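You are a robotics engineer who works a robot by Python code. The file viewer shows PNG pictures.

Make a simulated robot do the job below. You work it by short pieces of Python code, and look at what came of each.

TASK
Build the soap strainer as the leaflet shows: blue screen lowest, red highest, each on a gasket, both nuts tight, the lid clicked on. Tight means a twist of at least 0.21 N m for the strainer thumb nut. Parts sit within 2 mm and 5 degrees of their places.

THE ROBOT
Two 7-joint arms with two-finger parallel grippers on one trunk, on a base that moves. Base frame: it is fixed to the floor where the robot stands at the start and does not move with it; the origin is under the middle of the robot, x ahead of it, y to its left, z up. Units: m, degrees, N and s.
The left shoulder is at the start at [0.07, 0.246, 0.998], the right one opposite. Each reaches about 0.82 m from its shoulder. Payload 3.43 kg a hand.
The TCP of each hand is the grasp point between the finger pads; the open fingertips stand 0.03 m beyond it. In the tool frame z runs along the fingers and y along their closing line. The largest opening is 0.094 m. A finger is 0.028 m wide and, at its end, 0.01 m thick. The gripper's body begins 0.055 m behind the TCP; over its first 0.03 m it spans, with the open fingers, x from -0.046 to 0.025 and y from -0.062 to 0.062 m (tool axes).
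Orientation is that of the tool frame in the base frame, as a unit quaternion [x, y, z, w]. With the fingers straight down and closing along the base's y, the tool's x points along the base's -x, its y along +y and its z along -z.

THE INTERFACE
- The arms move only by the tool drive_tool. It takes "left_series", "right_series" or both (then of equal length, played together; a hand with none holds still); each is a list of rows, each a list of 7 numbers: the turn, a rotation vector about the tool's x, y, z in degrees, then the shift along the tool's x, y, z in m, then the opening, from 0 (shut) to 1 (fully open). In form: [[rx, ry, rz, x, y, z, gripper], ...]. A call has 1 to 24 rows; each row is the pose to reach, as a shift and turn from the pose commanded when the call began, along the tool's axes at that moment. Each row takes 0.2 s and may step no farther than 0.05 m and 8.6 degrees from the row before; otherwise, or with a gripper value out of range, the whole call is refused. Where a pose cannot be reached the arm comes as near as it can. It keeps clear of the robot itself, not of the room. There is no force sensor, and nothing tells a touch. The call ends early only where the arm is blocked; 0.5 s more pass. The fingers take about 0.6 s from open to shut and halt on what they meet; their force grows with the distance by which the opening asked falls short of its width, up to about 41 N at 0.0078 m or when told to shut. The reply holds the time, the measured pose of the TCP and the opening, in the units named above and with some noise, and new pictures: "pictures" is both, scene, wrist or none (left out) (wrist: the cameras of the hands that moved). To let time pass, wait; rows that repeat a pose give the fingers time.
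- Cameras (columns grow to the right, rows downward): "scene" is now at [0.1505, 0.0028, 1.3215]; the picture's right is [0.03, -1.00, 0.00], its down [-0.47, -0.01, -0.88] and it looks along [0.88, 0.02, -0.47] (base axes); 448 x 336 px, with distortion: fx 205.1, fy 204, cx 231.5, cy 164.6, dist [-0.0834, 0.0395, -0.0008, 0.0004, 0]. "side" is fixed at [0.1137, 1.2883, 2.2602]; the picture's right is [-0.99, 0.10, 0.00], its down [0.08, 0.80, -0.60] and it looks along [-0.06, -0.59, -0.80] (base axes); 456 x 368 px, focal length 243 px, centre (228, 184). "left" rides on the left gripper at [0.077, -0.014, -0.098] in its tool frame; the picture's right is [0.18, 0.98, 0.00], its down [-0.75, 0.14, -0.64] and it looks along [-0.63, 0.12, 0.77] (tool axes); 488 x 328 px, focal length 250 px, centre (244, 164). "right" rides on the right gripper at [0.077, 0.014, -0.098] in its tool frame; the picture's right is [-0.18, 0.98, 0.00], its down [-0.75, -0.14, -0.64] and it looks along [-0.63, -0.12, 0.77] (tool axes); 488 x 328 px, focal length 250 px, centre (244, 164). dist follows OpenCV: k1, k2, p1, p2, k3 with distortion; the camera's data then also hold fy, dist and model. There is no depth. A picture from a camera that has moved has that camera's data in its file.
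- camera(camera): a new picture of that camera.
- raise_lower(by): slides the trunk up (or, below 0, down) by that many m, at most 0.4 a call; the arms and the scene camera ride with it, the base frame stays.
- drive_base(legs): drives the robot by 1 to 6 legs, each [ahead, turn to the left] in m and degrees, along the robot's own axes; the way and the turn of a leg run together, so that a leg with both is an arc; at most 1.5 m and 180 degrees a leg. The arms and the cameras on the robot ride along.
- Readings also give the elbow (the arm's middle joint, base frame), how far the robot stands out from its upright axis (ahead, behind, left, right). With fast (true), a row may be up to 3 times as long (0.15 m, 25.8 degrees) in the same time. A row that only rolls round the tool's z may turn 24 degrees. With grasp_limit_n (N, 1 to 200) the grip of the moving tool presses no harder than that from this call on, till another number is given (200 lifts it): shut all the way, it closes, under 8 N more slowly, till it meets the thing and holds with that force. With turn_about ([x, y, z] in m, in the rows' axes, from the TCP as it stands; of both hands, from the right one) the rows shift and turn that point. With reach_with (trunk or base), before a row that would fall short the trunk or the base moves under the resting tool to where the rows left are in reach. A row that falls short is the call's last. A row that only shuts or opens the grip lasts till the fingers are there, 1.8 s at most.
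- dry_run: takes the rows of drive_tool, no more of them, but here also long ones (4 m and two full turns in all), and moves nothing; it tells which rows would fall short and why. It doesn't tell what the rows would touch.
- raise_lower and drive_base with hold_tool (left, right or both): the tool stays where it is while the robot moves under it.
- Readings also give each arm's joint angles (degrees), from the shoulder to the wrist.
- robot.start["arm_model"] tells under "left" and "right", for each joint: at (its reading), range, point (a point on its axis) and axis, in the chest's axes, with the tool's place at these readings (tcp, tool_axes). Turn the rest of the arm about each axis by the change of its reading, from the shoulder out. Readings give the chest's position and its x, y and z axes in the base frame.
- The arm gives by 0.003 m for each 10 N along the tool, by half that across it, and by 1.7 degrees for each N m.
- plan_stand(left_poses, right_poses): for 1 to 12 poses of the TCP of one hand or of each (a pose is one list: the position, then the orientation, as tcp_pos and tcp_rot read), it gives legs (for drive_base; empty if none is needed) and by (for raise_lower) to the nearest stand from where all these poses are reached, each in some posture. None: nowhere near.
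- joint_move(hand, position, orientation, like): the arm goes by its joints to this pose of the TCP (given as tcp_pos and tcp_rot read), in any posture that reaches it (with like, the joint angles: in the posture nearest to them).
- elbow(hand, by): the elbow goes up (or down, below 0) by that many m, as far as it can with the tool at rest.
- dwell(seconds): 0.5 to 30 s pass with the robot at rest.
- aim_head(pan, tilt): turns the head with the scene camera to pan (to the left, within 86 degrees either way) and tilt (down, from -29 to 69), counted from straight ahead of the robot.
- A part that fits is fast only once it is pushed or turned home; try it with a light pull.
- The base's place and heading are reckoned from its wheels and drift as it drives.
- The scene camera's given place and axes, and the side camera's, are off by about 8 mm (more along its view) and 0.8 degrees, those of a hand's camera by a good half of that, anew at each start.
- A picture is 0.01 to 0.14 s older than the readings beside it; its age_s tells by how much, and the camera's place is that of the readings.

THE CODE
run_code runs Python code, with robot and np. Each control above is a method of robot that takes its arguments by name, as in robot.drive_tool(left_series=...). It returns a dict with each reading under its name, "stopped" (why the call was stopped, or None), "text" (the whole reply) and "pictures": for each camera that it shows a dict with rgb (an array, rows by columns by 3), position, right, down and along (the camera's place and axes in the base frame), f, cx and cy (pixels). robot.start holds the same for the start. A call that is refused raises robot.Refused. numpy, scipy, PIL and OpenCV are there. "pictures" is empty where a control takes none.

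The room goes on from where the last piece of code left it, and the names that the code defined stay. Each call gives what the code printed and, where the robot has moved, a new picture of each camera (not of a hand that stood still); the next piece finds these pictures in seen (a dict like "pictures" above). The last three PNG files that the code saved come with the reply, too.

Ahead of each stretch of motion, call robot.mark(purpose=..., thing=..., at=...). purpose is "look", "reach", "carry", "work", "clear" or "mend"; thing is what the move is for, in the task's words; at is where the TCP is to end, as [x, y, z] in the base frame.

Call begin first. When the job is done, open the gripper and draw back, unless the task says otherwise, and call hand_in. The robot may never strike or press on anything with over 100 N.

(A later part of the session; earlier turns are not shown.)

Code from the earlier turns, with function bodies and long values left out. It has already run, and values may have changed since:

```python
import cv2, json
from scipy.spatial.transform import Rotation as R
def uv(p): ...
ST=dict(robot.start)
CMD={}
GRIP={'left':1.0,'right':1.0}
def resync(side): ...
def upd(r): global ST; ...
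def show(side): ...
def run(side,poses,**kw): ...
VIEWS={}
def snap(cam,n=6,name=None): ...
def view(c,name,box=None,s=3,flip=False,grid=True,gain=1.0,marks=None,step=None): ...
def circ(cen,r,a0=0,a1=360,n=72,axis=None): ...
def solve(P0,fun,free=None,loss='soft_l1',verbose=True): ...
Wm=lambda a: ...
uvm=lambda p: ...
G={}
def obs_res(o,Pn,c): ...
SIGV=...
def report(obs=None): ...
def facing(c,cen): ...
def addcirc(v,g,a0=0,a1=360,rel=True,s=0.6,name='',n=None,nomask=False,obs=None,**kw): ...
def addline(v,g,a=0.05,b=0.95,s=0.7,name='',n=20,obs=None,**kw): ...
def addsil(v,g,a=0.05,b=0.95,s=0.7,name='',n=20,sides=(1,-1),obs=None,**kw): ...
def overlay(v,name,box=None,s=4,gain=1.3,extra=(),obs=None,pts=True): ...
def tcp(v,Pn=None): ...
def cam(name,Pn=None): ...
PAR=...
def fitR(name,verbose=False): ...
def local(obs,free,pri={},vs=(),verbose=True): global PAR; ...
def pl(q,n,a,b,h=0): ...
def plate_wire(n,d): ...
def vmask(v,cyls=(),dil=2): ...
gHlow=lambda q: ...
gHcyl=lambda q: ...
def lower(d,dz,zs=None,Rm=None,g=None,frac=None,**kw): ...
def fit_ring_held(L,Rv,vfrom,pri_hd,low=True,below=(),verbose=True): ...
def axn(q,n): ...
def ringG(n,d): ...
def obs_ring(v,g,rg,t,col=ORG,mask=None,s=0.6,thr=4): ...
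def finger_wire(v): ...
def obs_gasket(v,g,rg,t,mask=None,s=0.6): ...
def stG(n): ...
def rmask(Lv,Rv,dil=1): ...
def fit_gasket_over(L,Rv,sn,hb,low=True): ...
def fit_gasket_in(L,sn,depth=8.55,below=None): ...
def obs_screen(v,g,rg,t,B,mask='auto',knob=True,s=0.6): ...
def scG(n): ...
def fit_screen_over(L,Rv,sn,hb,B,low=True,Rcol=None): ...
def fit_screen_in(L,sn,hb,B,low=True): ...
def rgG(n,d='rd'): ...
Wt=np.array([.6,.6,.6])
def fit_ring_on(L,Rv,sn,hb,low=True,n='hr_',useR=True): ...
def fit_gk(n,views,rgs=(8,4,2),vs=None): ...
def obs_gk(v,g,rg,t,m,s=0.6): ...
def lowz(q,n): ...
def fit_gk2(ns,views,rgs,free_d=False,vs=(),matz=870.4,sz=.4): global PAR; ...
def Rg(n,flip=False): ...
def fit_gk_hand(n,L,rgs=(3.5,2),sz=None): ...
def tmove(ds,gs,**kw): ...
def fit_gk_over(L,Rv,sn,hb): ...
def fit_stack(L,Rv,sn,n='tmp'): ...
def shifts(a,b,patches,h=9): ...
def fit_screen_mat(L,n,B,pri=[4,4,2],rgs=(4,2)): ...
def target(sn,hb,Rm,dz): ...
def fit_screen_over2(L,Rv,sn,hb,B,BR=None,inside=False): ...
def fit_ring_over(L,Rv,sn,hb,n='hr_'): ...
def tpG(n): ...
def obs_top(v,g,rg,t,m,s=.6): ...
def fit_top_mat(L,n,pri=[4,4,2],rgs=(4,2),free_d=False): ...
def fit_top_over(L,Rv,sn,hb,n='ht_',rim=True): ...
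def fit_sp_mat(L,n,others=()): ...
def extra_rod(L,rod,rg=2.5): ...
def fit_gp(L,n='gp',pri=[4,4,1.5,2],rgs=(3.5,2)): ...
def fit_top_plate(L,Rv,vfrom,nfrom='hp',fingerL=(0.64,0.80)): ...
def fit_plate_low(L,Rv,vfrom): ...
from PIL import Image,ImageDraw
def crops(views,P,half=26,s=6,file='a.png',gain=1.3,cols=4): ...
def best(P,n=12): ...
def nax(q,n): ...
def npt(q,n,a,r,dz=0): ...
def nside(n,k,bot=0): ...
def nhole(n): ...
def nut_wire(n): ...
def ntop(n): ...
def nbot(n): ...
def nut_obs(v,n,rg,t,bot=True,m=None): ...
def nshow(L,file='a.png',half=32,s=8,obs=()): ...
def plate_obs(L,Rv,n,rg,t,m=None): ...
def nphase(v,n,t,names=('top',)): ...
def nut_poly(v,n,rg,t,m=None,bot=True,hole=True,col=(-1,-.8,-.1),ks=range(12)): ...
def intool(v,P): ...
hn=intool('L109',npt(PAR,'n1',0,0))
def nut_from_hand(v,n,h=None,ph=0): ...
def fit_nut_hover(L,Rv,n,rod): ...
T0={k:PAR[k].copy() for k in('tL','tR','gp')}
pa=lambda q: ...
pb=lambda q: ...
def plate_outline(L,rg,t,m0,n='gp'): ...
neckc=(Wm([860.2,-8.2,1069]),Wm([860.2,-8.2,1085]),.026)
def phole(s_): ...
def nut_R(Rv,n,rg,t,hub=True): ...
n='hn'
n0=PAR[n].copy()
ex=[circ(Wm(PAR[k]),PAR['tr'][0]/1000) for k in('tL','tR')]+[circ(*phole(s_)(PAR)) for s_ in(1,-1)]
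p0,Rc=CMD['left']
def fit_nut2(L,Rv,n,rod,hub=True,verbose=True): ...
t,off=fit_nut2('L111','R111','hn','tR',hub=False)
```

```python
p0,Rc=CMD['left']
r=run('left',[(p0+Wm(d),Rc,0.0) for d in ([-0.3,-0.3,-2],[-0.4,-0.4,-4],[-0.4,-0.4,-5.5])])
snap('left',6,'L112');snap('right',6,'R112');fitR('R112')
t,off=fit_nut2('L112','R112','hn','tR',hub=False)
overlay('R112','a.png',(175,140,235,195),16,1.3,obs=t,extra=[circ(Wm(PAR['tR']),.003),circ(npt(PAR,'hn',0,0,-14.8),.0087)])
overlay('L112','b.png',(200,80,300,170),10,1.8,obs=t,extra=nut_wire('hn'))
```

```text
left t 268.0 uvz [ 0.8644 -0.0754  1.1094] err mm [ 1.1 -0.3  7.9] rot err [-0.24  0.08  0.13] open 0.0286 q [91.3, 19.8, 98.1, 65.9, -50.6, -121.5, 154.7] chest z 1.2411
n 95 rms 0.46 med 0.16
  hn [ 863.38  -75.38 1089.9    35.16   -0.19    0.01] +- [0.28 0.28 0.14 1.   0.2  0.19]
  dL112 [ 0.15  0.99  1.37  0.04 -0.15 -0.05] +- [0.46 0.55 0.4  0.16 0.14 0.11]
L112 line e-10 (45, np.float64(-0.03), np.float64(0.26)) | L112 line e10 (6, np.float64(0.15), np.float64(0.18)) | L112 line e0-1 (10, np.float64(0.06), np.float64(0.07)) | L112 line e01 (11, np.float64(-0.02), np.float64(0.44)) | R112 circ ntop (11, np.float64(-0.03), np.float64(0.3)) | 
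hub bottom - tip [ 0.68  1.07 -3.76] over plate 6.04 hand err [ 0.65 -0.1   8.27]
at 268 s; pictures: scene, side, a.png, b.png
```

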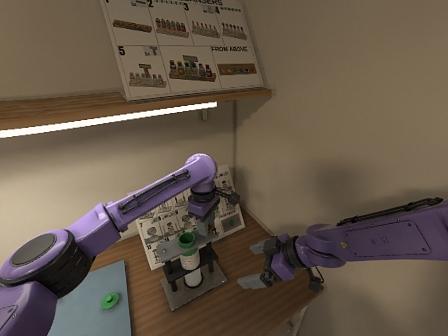

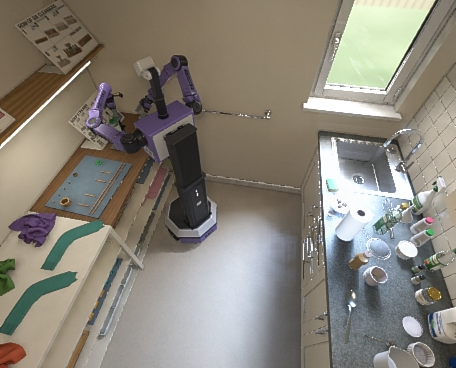

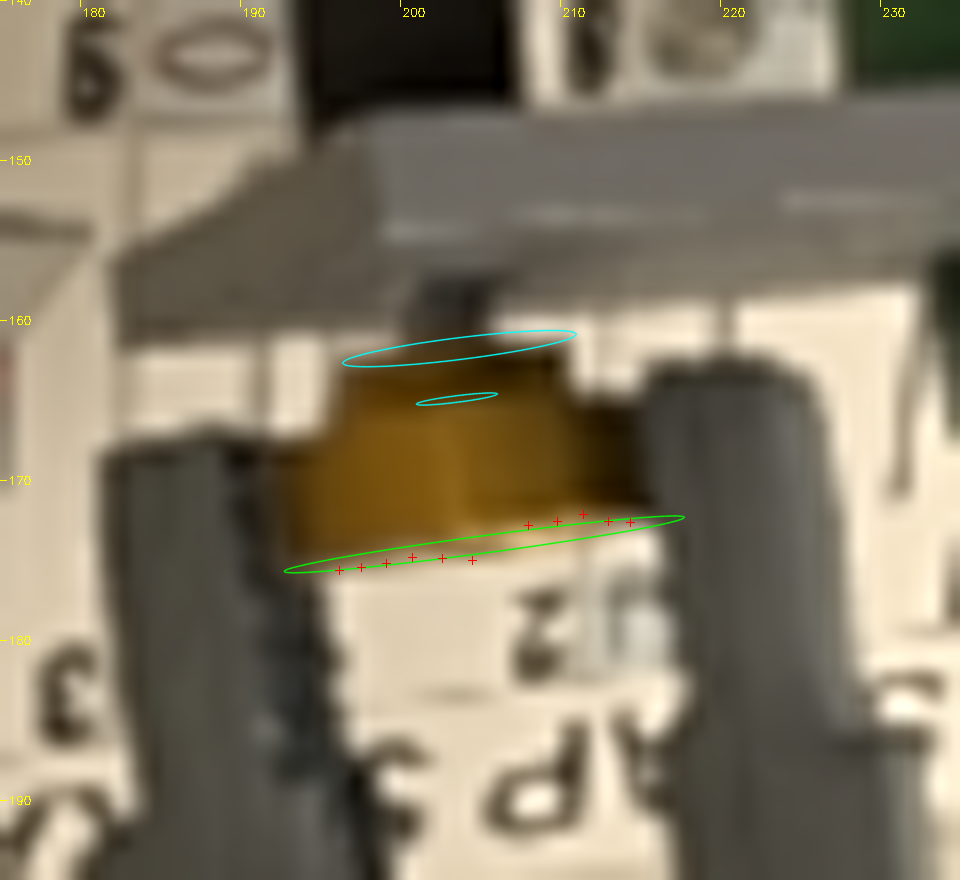

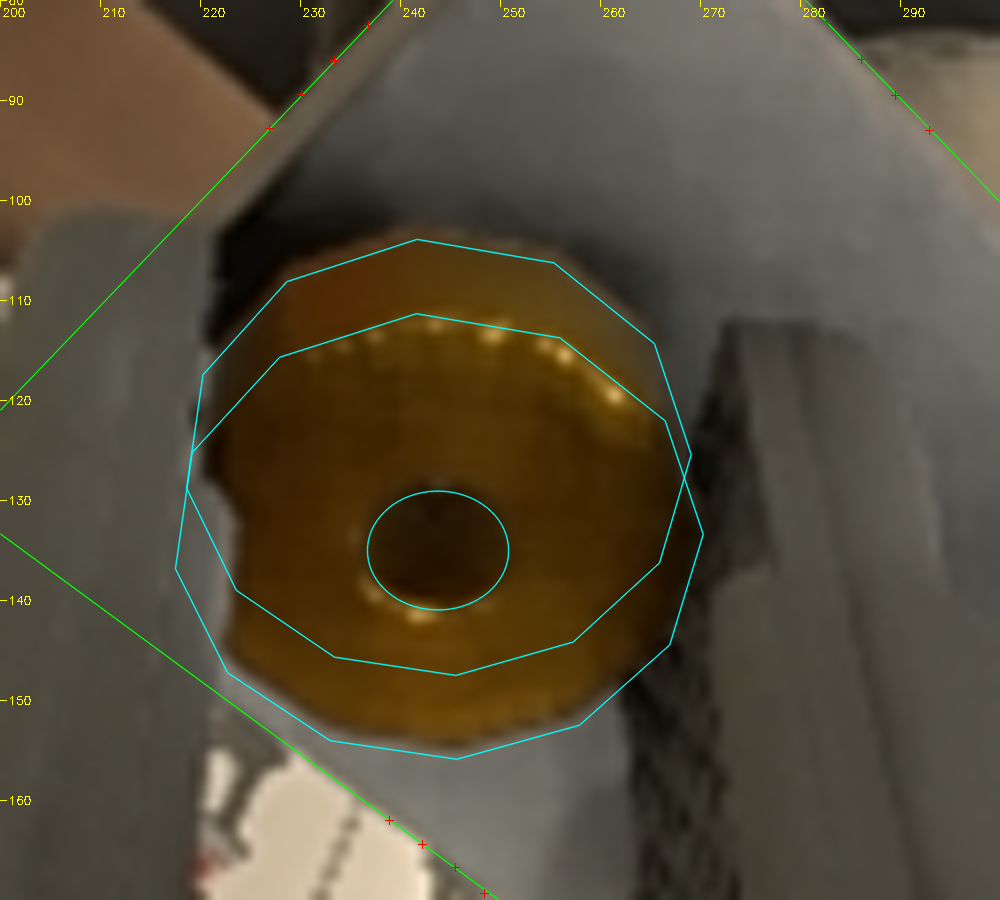

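```python
def turn_rows(angs,dzs,g=0.0,off=None,lat=(0,0)):
    """roll about the nut's axis; angs in degrees (+ = clockwise from above), dzs in mm down"""
    p0,R0c=CMD['left'];o=np.r_[(hn[:2] if off is None else off),0]/1000;rows=[];gs=g if np.ndim(g) else [g]*len(angs)
    for i,(a,dz,g_) in enumerate(zip(angs,dzs,gs)):
        Q=R.from_euler('z',a,degrees=True).as_matrix();d=o-Q@o+np.array([0,0,dz/1000])+R0c.T@Wm([lat[0],lat[1],0])*min(1,(i+1)/3)
        rows.append([0.,0.,float(a),*map(float,d),float(g_)])
    return rows,(p0+R0c@d,R0c@Q),gs[-1]
def turn(angs,dzs,g=0.0,off=None,lat=(0,0),**kw):
    rows,c,gl=turn_rows(angs,dzs,g,off,lat);r=upd(robot.drive_tool(left_series=rows,**kw));CMD['left']=c;GRIP['left']=gl
    show('left')
    if r.get('stopped'): print(r['text']);resync('left')
    return r
print(uv(CMD['left'][1][:,2]))
angs=[6,18,36,56,76,96,116,136,156,172,180];dzs=[-1.0,-1.8]+[-1.8+2.0*a/360 for a in angs[2:]]
rows,c,_=turn_rows(angs,dzs);print(robot.dry_run(left_series=rows)['text'])
robot.mark(purpose='work',thing='first brass thumb nut',at=list(map(float,Wm([862.7,-76.5,1104]))))
r=turn(angs,dzs)
snap('left',6,'L113');snap('right',6,'R113');fitR('R113')
t,off=fit_nut2('L113','R113','hn','tR',hub=False)
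overlay('R113','a.png',(175,140,235,195),16,1.3,obs=t,extra=[circ(Wm(PAR['tR']),.003),circ(npt(PAR,'hn',0,0,-14.8),.0087)])
overlay('L113','b.png',(200,80,300,170),10,1.8,obs=t,extra=nut_wire('hn'))
```

```text
[ 0.  0. -1.]
every row is in reach
left t 270.7 uvz [ 0.8598 -0.0771  1.1082] err mm [-2.3 -1.9  5.9] rot err [-0.32 -0.17  0.25] open 0.0286 q [80.0, 16.7, 116.9, 66.8, -57.5, -136.9, -16.5] chest z 1.2424
n 59 rms 0.44 med 0.28
  hn [ 862.87  -76.09 1088.62 -144.86   -0.26   -0.33] +- [0.27 0.49 0.26 1.   0.2  0.2 ]
  dL113 [-0.79 -1.01  0.4   0.08  0.06 -0.05] +- [0.57 0.54 0.53 0.19 0.17 0.12]
L113 line e-10 (16, np.float64(-0.16), np.float64(0.21)) | L113 line e10 (22, np.float64(0.07), np.float64(0.18)) | L113 line e0-1 (2, np.float64(0.11), np.float64(0.13)) | R113 circ ntop (7, np.float64(-0.13), np.float64(0.17)) | 
hub bottom - tip [ 0.25  0.35 -5.04] over plate 4.76 hand err [ 0.04 -0.87  5.87]
at 271 s; pictures: scene, left, side, a.png, b.png
```

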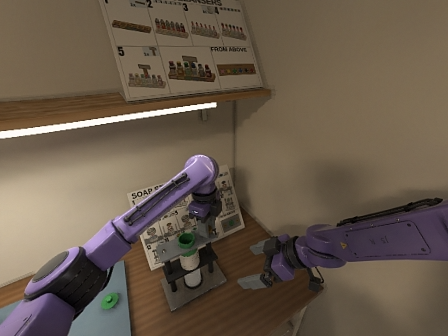

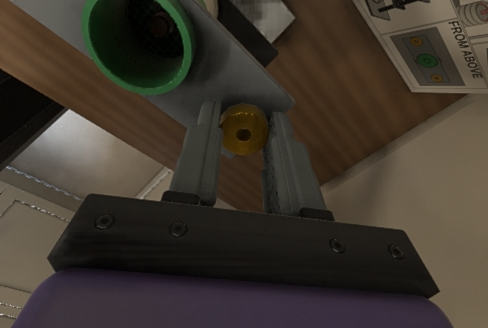

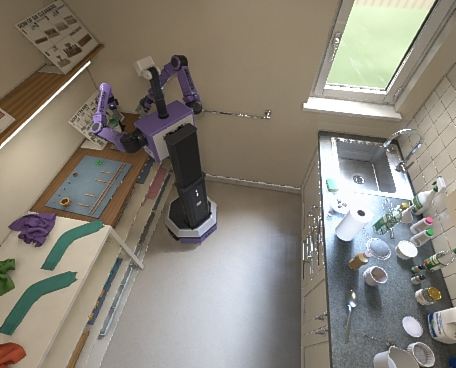

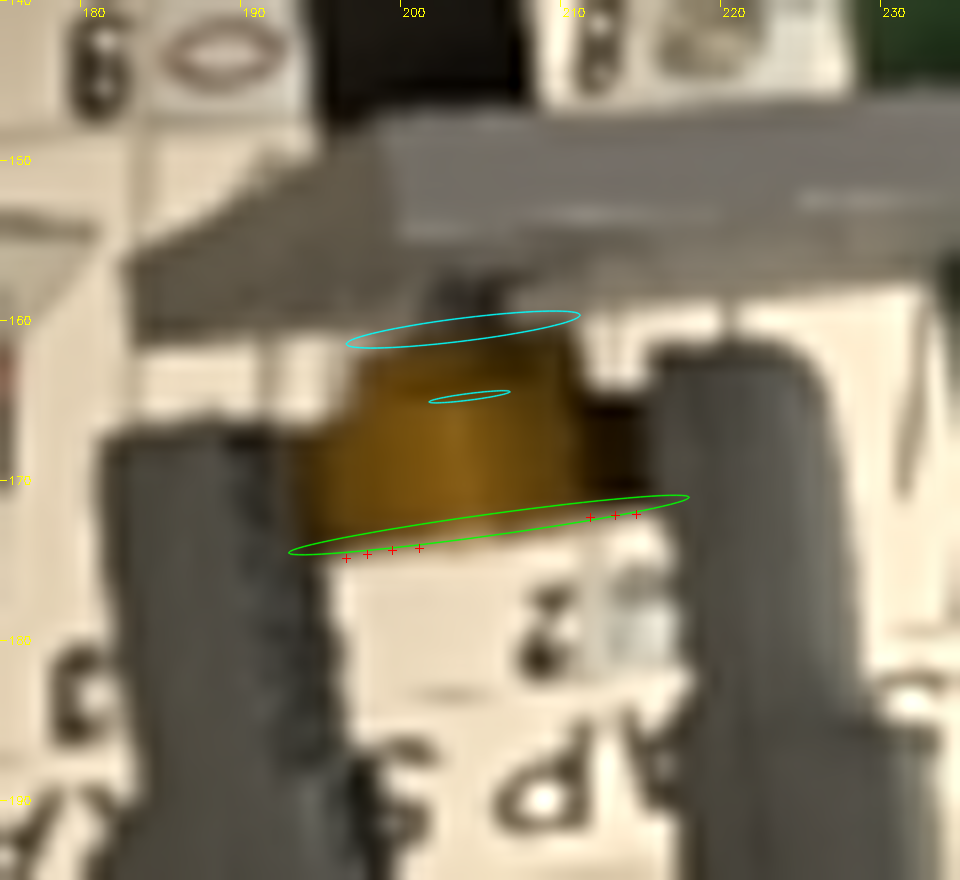

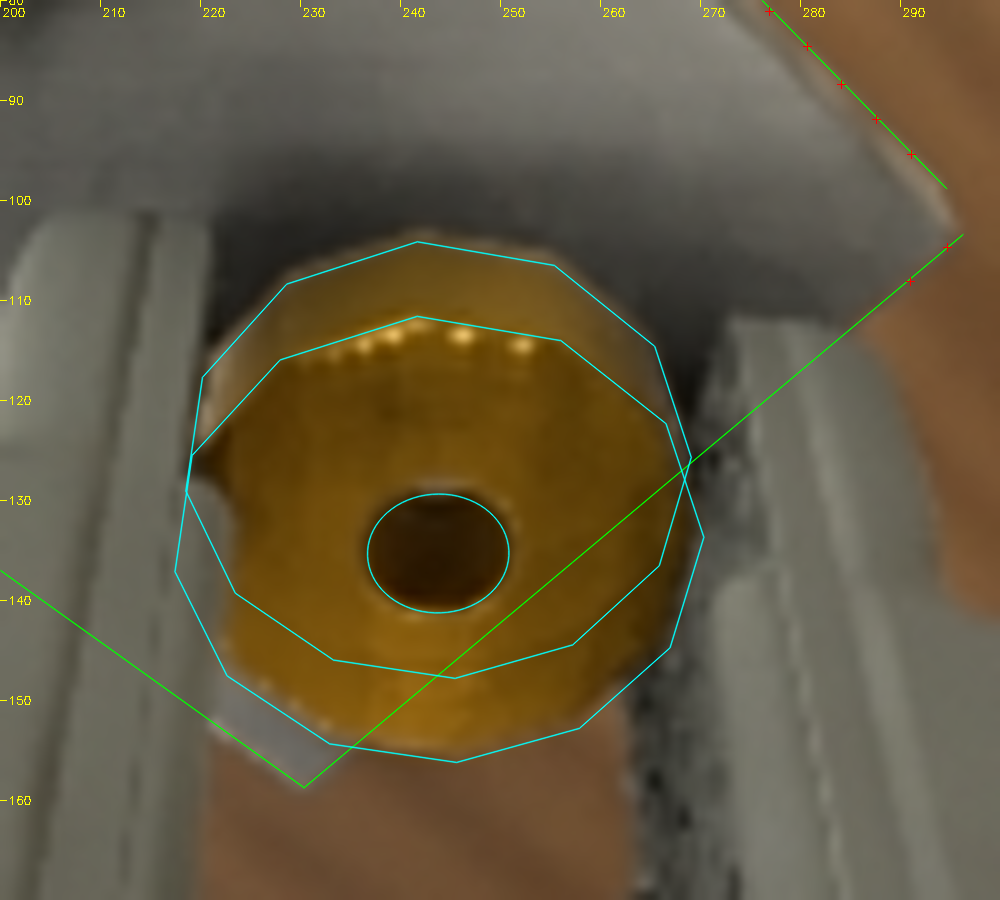

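```python
print(ST['left joints allow a turn about the tool\'s z of'])
angs=[8,24,44,64,84,104,124,142,150];dzs=[2.4*a/360 for a in angs]
rows,c,_=turn_rows(angs,dzs);print(robot.dry_run(left_series=rows)['text'])
r=turn(angs,dzs)
snap('left',6,'L114');snap('right',6,'R114');fitR('R114')
t,off=fit_nut2('L114','R114','hn','tR',hub=False)
overlay('R114','a.png',(175,140,235,195),16,1.3,obs=t,extra=[circ(Wm(PAR['tR']),.003),circ(npt(PAR,'hn',0,0,-14.8),.0087)])
overlay('L114','b.png',(200,80,300,170),10,1.8,obs=t,extra=nut_wire('hn'))
```

```text
[170.0, -250.0]
every row is in reach
left t 272.9 uvz [ 0.8624 -0.0759  1.1081] err mm [-0.8 -1.1  6.8] rot err [-0.21 -0.09  0.2 ] open 0.0286 q [76.1, 14.6, 123.8, 66.4, -59.4, -143.5, -163.6] chest z 1.243
n 50 rms 0.43 med 0.22
  hn [ 862.95  -75.72 1088.28   65.13   -0.17   -0.1 ] +- [0.26 0.32 0.26 1.   0.2  0.2 ]
  dL114 [-0.6   1.17  1.62 -0.06 -0.01 -0.04] +- [0.5  0.55 0.43 0.19 0.16 0.16]
L114 line e-10 (6, np.float64(-0.1), np.float64(0.11)) | L114 line e10 (9, np.float64(0.05), np.float64(0.32)) | L114 line e0-1 (17, np.float64(0.01), np.float64(0.25)) | R114 circ ntop (6, np.float64(-0.03), np.float64(0.21)) | 
hub bottom - tip [ 0.27  0.73 -5.38] over plate 4.41 hand err [ 0.2  -0.53  7.31]
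at 273 s; pictures: scene, left, side, a.png, b.png
```

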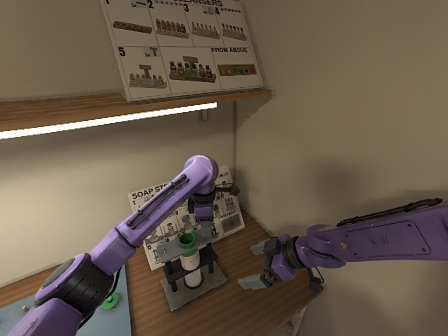

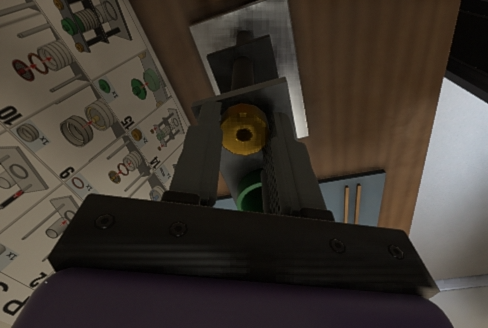

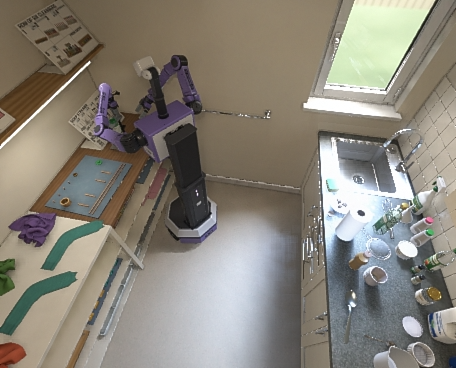

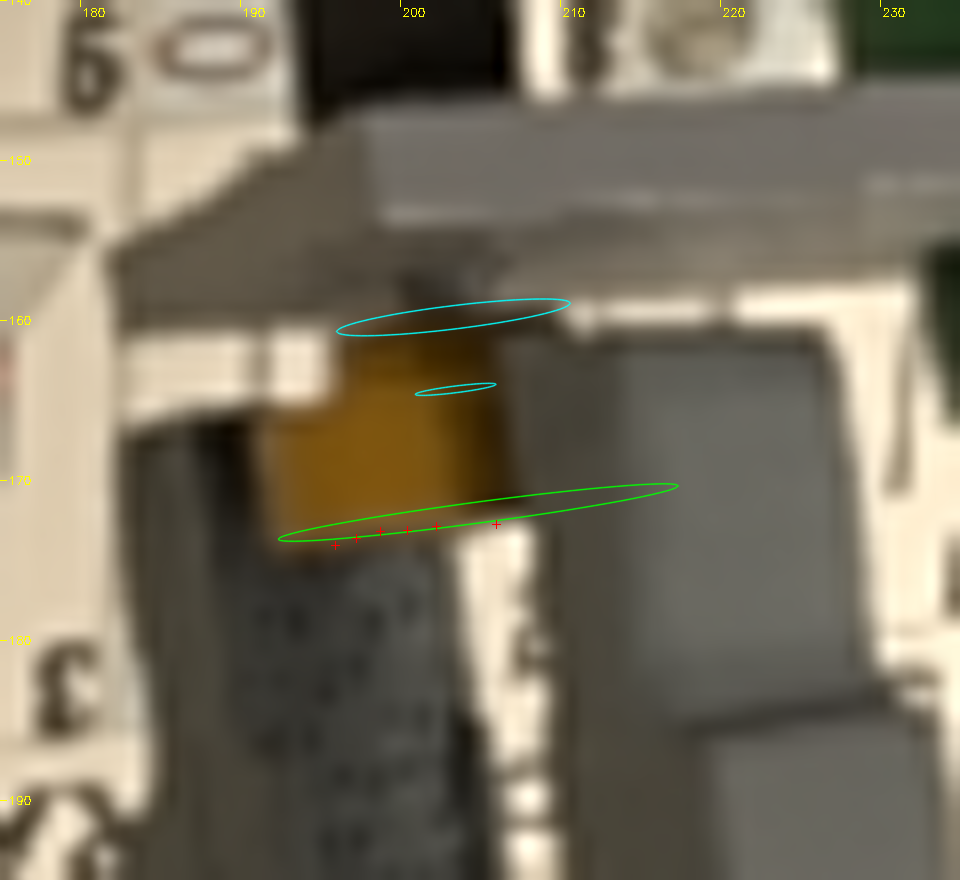

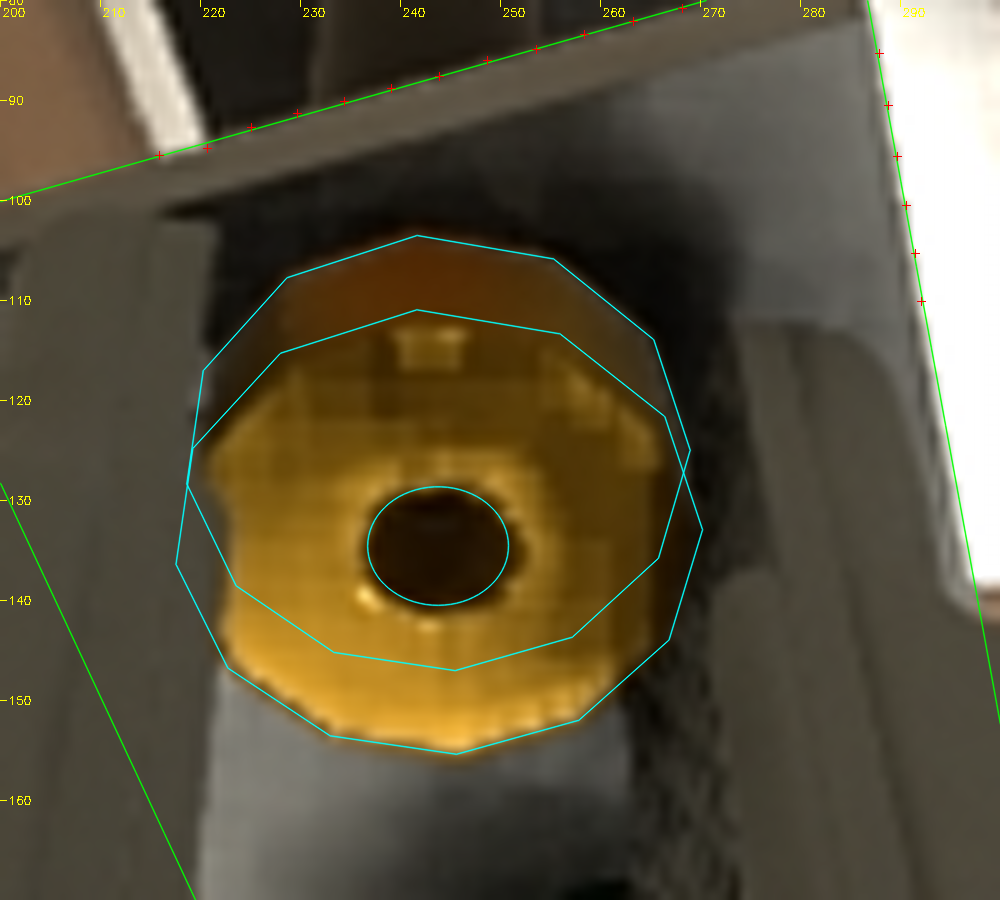

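```python
def windback(total,dz_up,gopen=0.43,lat=(0,0)):
    n=int(np.ceil((total-22)/23.5));a=np.r_[0,0,4,np.linspace(4,total-8,n+1)[1:],total]
    if np.diff(a).max()>23.9: a=np.r_[0,0,4,np.linspace(4,total-8,n+2)[1:],total]
    dz=np.r_[-0.6*dz_up,np.full(len(a)-1,-dz_up)]
    return turn(list(-a),list(dz),gopen,lat=lat)
print(uvm(CMD['left'][0]))
r=windback(330,3.0)
snap('left',6,'L115');snap('right',8,'R115');fitR('R115')
def fit_nut_free(L,Rv,n,rod,z0,ph):
    PAR[n]=np.r_[PAR[rod][:2],z0,ph];n0=PAR[n].copy();PAR.setdefault('d'+L,np.zeros(6))
    for rg in(3.,2.,1.4):
        t=[];m=vmask(L,dil=2);plate_outline(L,rg,t,vmask(L,cyls=[(npt(PAR,n,0,0,-15),npt(PAR,n,0,0),.0165),neckc]));nut_R(Rv,n,rg,t,False)
        addcirc(L,nhole(n),0,360,rng=min(rg,2),mask=None,obs=t,name='hole',col=(1,.8,0),n=20,thr=3,s=1.0)
        cc=cam(L);f0=facing(cc,npt(PAR,n,0,0))
        for k in range(12):
            far=np.cos(np.radians(30*k+PAR[n][3]-f0))<-0.1
            if far: addline(L,nside(n,k),0.2,0.8,rng=min(rg,2),mask=m,obs=t,name='s',n=5,thr=4)
            elif np.cos(np.radians(30*k+PAR[n][3]-f0))>0.3: addline(L,lambda q,k=k:(npt(q,n,30*k-15,q['nd'][0],-9.6),npt(q,n,30*k+15,q['nd'][0],-9.6)),0.2,0.8,rng=min(rg,2),mask=m,obs=t,name='s',n=5,thr=4,s=1.)
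        local(t,[n],{n:(n0,[.6,.6,3,8])},vs=[L],verbose=rg<1.5)
    report([o for o in t if o[5]!='s']);print('\nin tool',intool(L,npt(PAR,n,0,0)).round(2),'over plate',round(PAR[n][2]-PAR['hub'][1]-PAR['gp'][2],2),'hand err',uvm(tcp(L)[0]-CMD['left'][0]).round(2));return t
t=fit_nut_free('L115','R115','nR','tR',1088.3,35)
overlay('R115','a.png',(175,140,235,195),16,1.3,obs=t,extra=[circ(Wm(PAR['tR']),.003),circ(npt(PAR,'nR',0,0,-14.8),.0087)])
overlay('L115','b.png',(200,80,300,170),10,1.8,obs=t)
```

```text
[ 863.1994  -74.8032 1101.3   ]
left t 277.0 uvz [ 0.8631 -0.0769  1.1088] err mm [-0.2 -1.8  4.5] rot err [-0.34 -0.05  0.25] open 0.0408 q [113.9, 15.5, 59.5, 66.3, -30.5, -94.9, 137.2] chest z 1.2424
n 168 rms 0.58 med 0.21
  nR [ 863.14  -75.72 1088.33   35.5 ] +- [0.16 0.17 0.12 2.59]
  dL115 [-0.13  0.24  2.62 -0.   -0.04 -0.02] +- [0.26 0.28 0.3  0.08 0.08 0.07]
L115 line e-10 (45, np.float64(-0.06), np.float64(0.34)) | L115 line e10 (11, np.float64(0.14), np.float64(0.57)) | L115 line e0-1 (13, np.float64(0.09), np.float64(0.14)) | L115 line e01 (10, np.float64(-0.11), np.float64(0.12)) | R115 circ ntop (10, np.float64(0.24), np.float64(0.31)) | L115 circ hole (20, np.float64(-0.28), np.float64(0.22)) | 
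in tool [-0.21  1.03 19.81] over plate 4.47 hand err [ 0.2  -1.47  3.85]
at 277 s; pictures: scene, left, side, a.png, b.png
```

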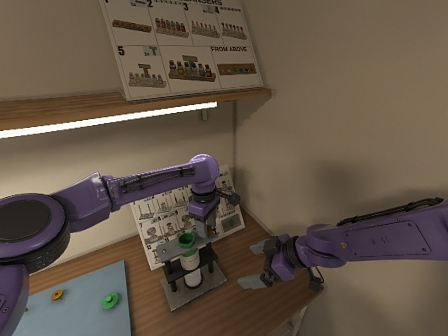

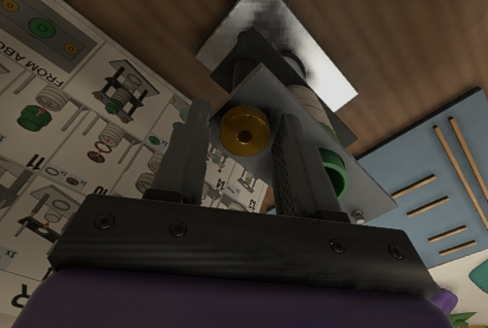

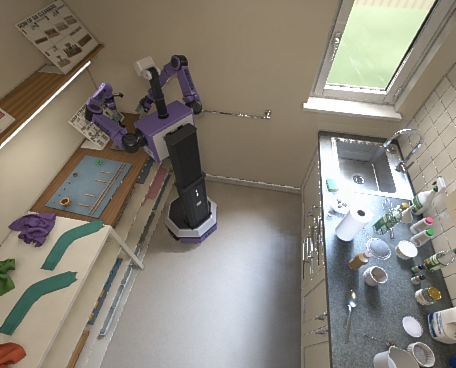

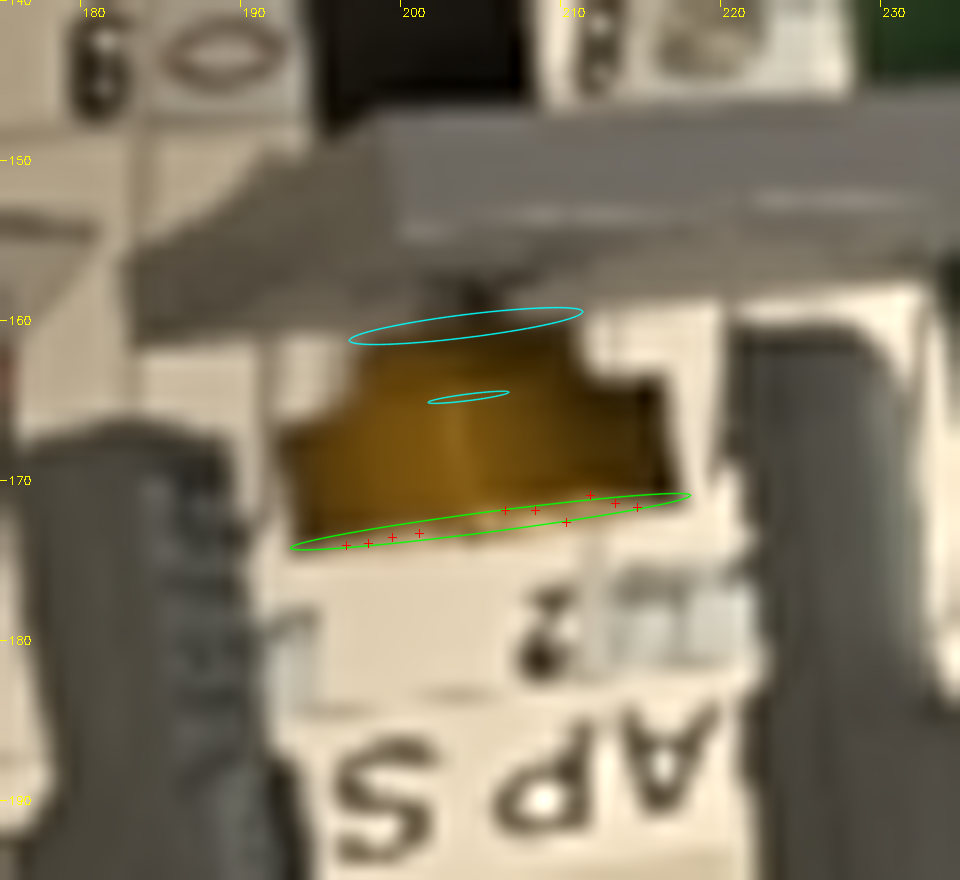

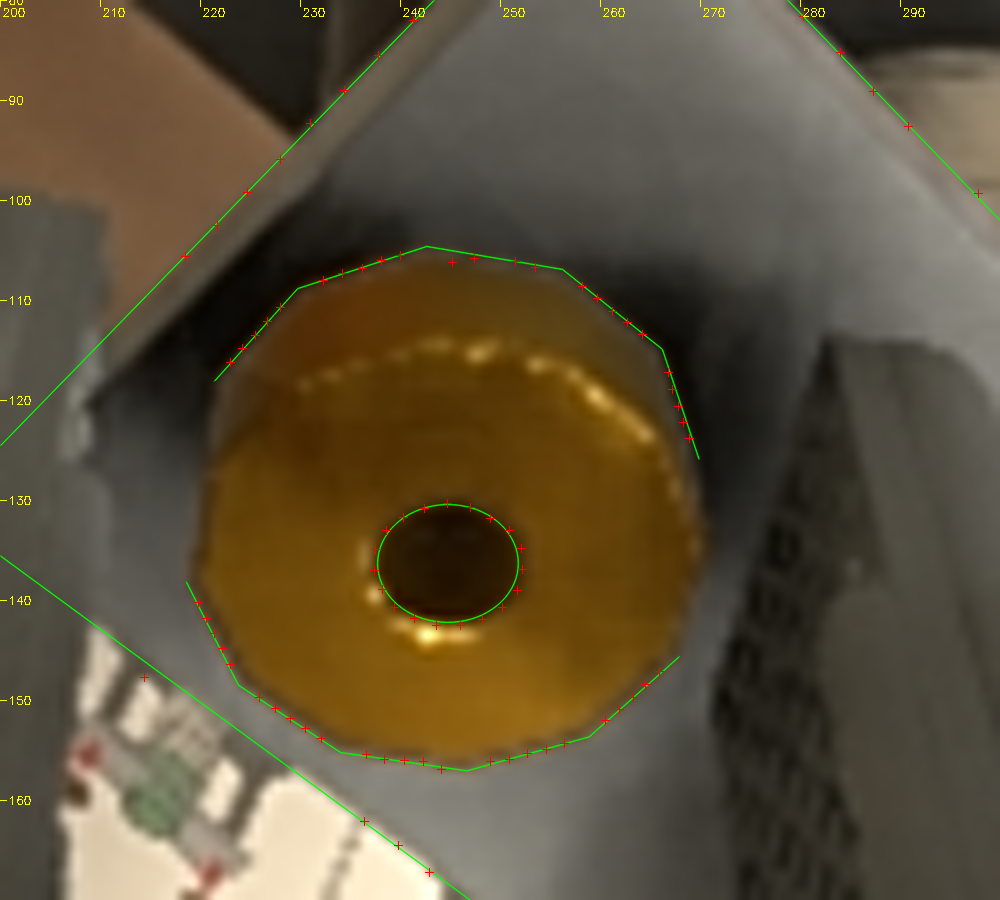

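```python
print(uvm(np.array(ST['left_elbow'])),ST['left joints allow a turn about the tool\'s z of'])
def sweep(total,pitch=1.6,pre=0.8):
    n=int(np.ceil((total-14)/22.5));a=np.r_[6,np.linspace(6,total-8,n+1)[1:],total]
    return list(a),[pre*min(1,x/40)+pitch*x/360 for x in a]
hn=np.array([0.0,0.3,19.8])
r=tmove([(-0.2,0.6,0)],[0.0],grasp_limit_n=15)
angs,dzs=sweep(330)
rows,c,_=turn_rows(angs,dzs);d_=robot.dry_run(left_series=rows)['text'];print(d_)
if 'every row' in d_:
    r=turn(angs,dzs)
    snap('left',6,'L116');snap('right',6,'R116');fitR('R116')
    t,off=fit_nut2('L116','R116','hn','tR',hub=False)
    overlay('R116','a.png',(175,140,235,195),16,1.3,obs=t,extra=[circ(Wm(PAR['tR']),.003),circ(npt(PAR,'hn',0,0,-14.8),.0087)])
    overlay('L116','b.png',(200,80,300,170),10,1.8,obs=t,extra=nut_wire('hn'))
```

```text
[ 741.5737  236.3161 1344.    ] [350.0, -70.0]
left t 278.8 uvz [ 0.8631 -0.0764  1.108 ] err mm [-0.1 -1.9  3.7] rot err [-0.1  -0.13  0.13] open 0.0287 q [114.0, 15.6, 59.3, 66.5, -30.5, -94.7, 137.0] chest z 1.2424
every row is in reach
left t 282.7 uvz [ 0.8621 -0.0768  1.1071] err mm [-1.1 -2.4  5.1] rot err [-0.1  -0.05 -0.05] open 0.0287 q [76.7, 15.1, 122.3, 66.4, -59.2, -141.8, -164.7] chest z 1.2428
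n 51 rms 0.41 med 0.24
  hn [ 862.69  -76.42 1088.27   64.99   -0.13   -0.02] +- [0.27 0.32 0.21 1.   0.2  0.2 ]
  dL116 [-0.95  1.49  1.51 -0.06  0.01 -0.1 ] +- [0.52 0.55 0.43 0.18 0.16 0.18]
L116 line e-10 (6, np.float64(-0.17), np.float64(0.11)) | L116 line e10 (9, np.float64(0.13), np.float64(0.23)) | L116 line e0-1 (16, np.float64(0.01), np.float64(0.22)) | R116 circ ntop (8, np.float64(-0.01), np.float64(0.11)) | 
hub bottom - tip [-0.    0.05 -5.39] over plate 4.41 hand err [-0.3  -2.14  5.93]
at 283 s; pictures: scene, left, side, a.png, b.png
```

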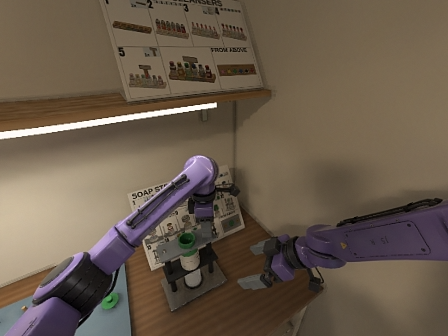

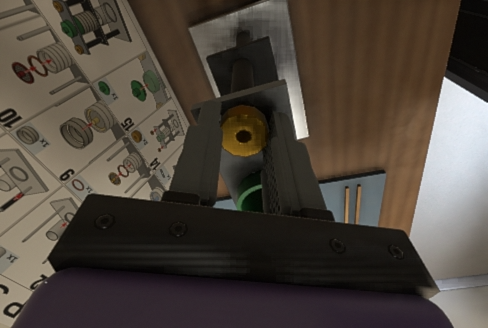

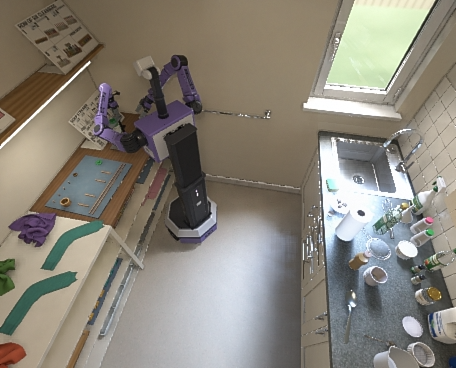

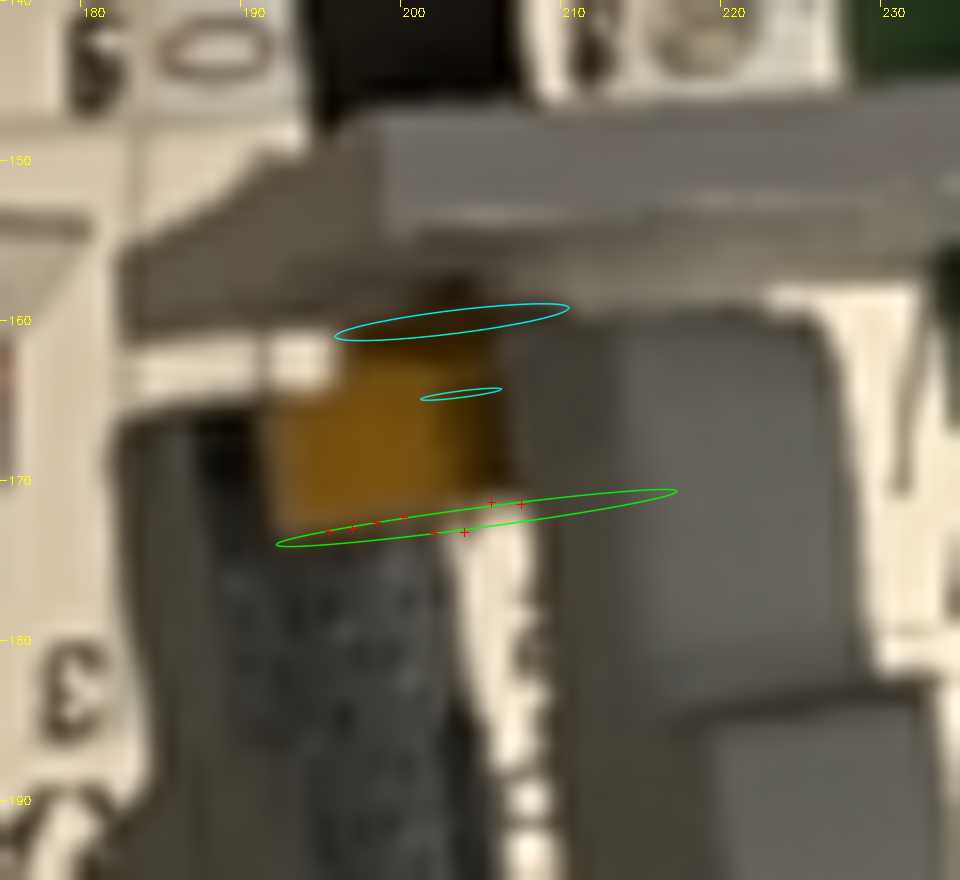

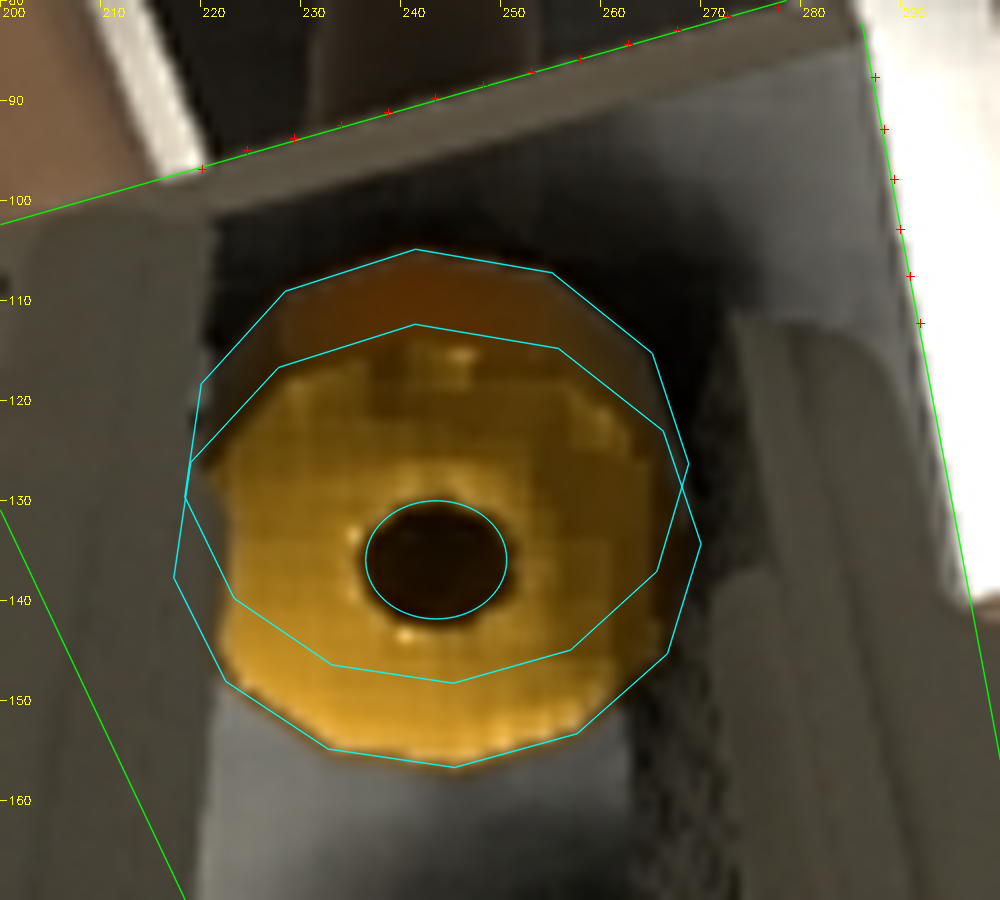

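```python
def pshift(a,b,box):
    x0,y0,x1,y1=box;A=VIEWS[a]['rgb'].mean(2).astype(np.float32)[y0:y1,x0:x1];B=VIEWS[b]['rgb'].mean(2).astype(np.float32)
    w=np.array([[1,0,x0],[0,1,y0]],np.float32);cc,w=cv2.findTransformECC(A,B,w,cv2.MOTION_TRANSLATION,(3,100,1e-6),None,1);return np.array([w[0,2]-x0,w[1,2]-y0]).round(2),round(cc,3)
for nm,bx in(('plate',(212,141,232,153)),('plateR',(180,146,197,160)),('nut top',(200,168,211,177)),('finger',(214,176,234,190))): print(nm,pshift('R114','R116',bx))
def colprof(v,x,y0,y1): return np.round(VIEWS[v]['rgb'][y0:y1,x-1:x+2].mean((1,2))).astype(int)
for v in('R114','R116'): print(v,colprof(v,193,158,170),colprof(v,205,168,177))
a=[]
for v in('R112','R113','R114','R115','R116'):
    view(VIEWS[v],'t.png',(180,148,228,182),10,gain=1.6);a.append(np.array(Image.open('t.png').convert('RGB')))
a.append(a[0]*0);Image.fromarray(np.vstack([np.hstack(a[:2]),np.hstack(a[2:4]),np.hstack(a[4:])])).save('a.png')
```

```text
plate (array([0.28, 0.28], dtype=float32), 0.976)
plateR (array([0.52, 0.22], dtype=float32), 0.992)
nut top (array([-0.05, -0.69], dtype=float32), 0.973)
finger (array([ 0.  , -0.28], dtype=float32), 0.974)
R114 [ 58  63 107 161 164 164 159  87  56  59  58  58] [ 28  29  29  31  76 144 172 173 169]
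R116 [ 52  47  82 151 157 150  94  57  56  57  56  55] [ 26  25  38  80 113 146 162 165 165]
at 283 s; pictures: t.png, a.png
```

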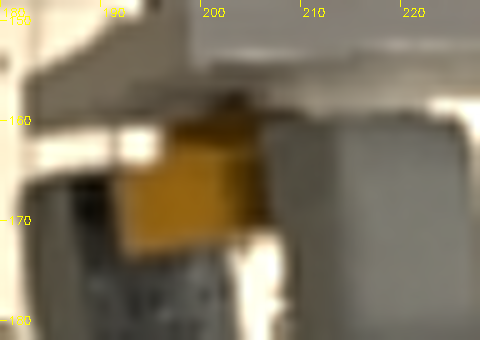

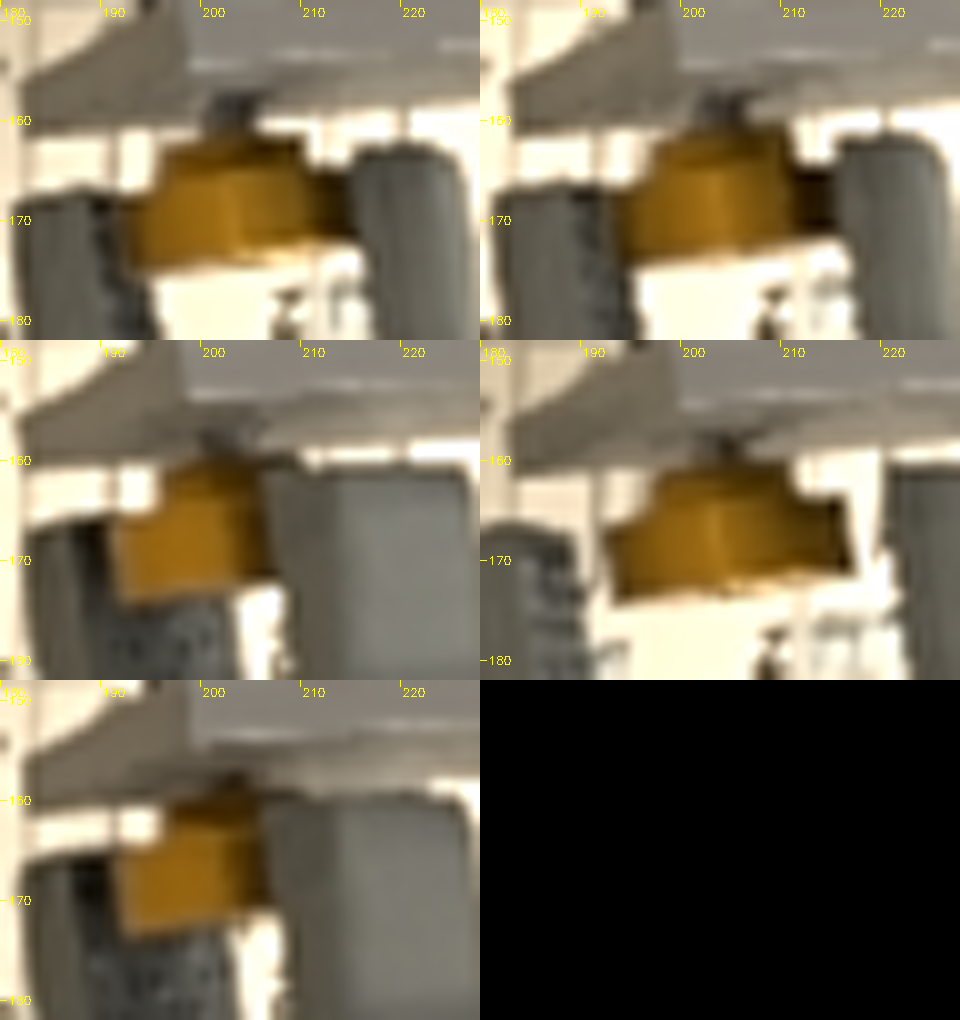

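```python
K=[117]
def nm():
    k=K[0];K[0]+=1;L,Rv='L%d'%k,'R%d'%k;snap('left',6,L);snap('right',8,Rv);fitR(Rv);return L,Rv
def nut_h(Rv,n,rod,z0):
    """height of the free nut from the side picture: underside of the disc, both sides of the hub"""
    PAR[n]=np.r_[PAR[n][:2],z0,PAR[n][3]];n0=PAR[n].copy()
    for rg in(2,1.3):
        t=[];g=lambda q:(npt(q,n,0,0,-9.6),.0149)
        for a,b in((44,66),(-66,-44)): addcirc(Rv,g,a,b,rng=rg,obs=t,name='under',n=4,mask=None,thr=8)
        local(t,[n],{n:(n0,[.05,.05,3,.1])},verbose=False)
    return PAR[n][2]
r=windback(330,1.2)
L,Rv=nm();t=fit_nut_free(L,Rv,'nR','tR',1087.1,35)
print('shift',[pshift('R115',Rv,b) for b in((212,141,232,153),(189,163,197,177),(211,161,219,175))])
it=intool(L,npt(PAR,'nR',0,0))
view(VIEWS[Rv],'a.png',(180,148,228,182),14,gain=1.5)
if np.abs(it[:2]-[0,0.3]).max()<1.6:
    r=tmove([(0.6*it[0],0.6*(it[1]-0.3),0)],[0.0],grasp_limit_n=15)
    angs,dzs=sweep(330,1.25,0.5)
    r=turn(angs,dzs);L,Rv=nm()
    print([pshift('R116',Rv,b) for b in((212,141,232,153),(200,168,211,177))],colprof(Rv,193,158,170))
    view(VIEWS[Rv],'b.png',(180,148,228,182),14,gain=1.5);view(VIEWS[L],'c.png',(200,80,300,170),8,gain=1.6)
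```

```text
left t 287.1 uvz [ 0.8619 -0.0768  1.1068] err mm [-1.2 -2.3  3.6] rot err [-0.1  -0.13  0.25] open 0.0407 q [114.5, 15.5, 58.7, 66.9, -30.2, -94.3, 137.0] chest z 1.2403
n 173 rms 0.54 med 0.19
  nR [ 863.19  -75.74 1087.17   35.04] +- [0.17 0.19 0.2  2.47]
  dL117 [-0.42  1.09  2.25  0.01 -0.13 -0.1 ] +- [0.37 0.3  0.32 0.09 0.12 0.09]
L117 line e-10 (45, np.float64(-0.03), np.float64(0.26)) | L117 line e10 (12, np.float64(-0.02), np.float64(0.46)) | L117 line e0-1 (13, np.float64(0.12), np.float64(0.13)) | L117 line e01 (10, np.float64(-0.23), np.float64(0.12)) | R117 circ ntop (9, np.float64(0.04), np.float64(0.09)) | L117 circ hole (20, np.float64(-0.24), np.float64(0.21)) | 
in tool [-0.41 -0.15 19.43] over plate 3.3 hand err [-0.45 -1.29  3.36]
shift [(array([0.05, 0.07], dtype=float32), 0.996), (array([ 0.43, -0.93], dtype=float32), 0.948), (array([-0.12, -0.91], dtype=float32), 0.996)]
left t 288.9 uvz [ 0.862  -0.077   1.1059] err mm [-1.5 -2.4  2.7] rot err [-0.1  -0.13  0.25] open 0.0287 q [114.4, 15.4, 58.7, 66.5, -30.0, -94.4, 136.9] chest z 1.2403
left t 292.8 uvz [ 0.8628 -0.0759  1.1044] err mm [-0.8 -1.4  2.8] rot err [ 0.    0.   -0.16] open 0.0287 q [76.4, 15.0, 122.8, 66.3, -59.5, -142.1, -164.8] chest z 1.2443
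[(array([0.25, 0.09], dtype=float32), 0.989), (array([ 0.21, -0.77], dtype=float32), 0.989)] [ 53  48  84 161 164  99  62  61  60  59  59  58]
at 293 s; pictures: scene, side, a.png, b.png, c.png
```

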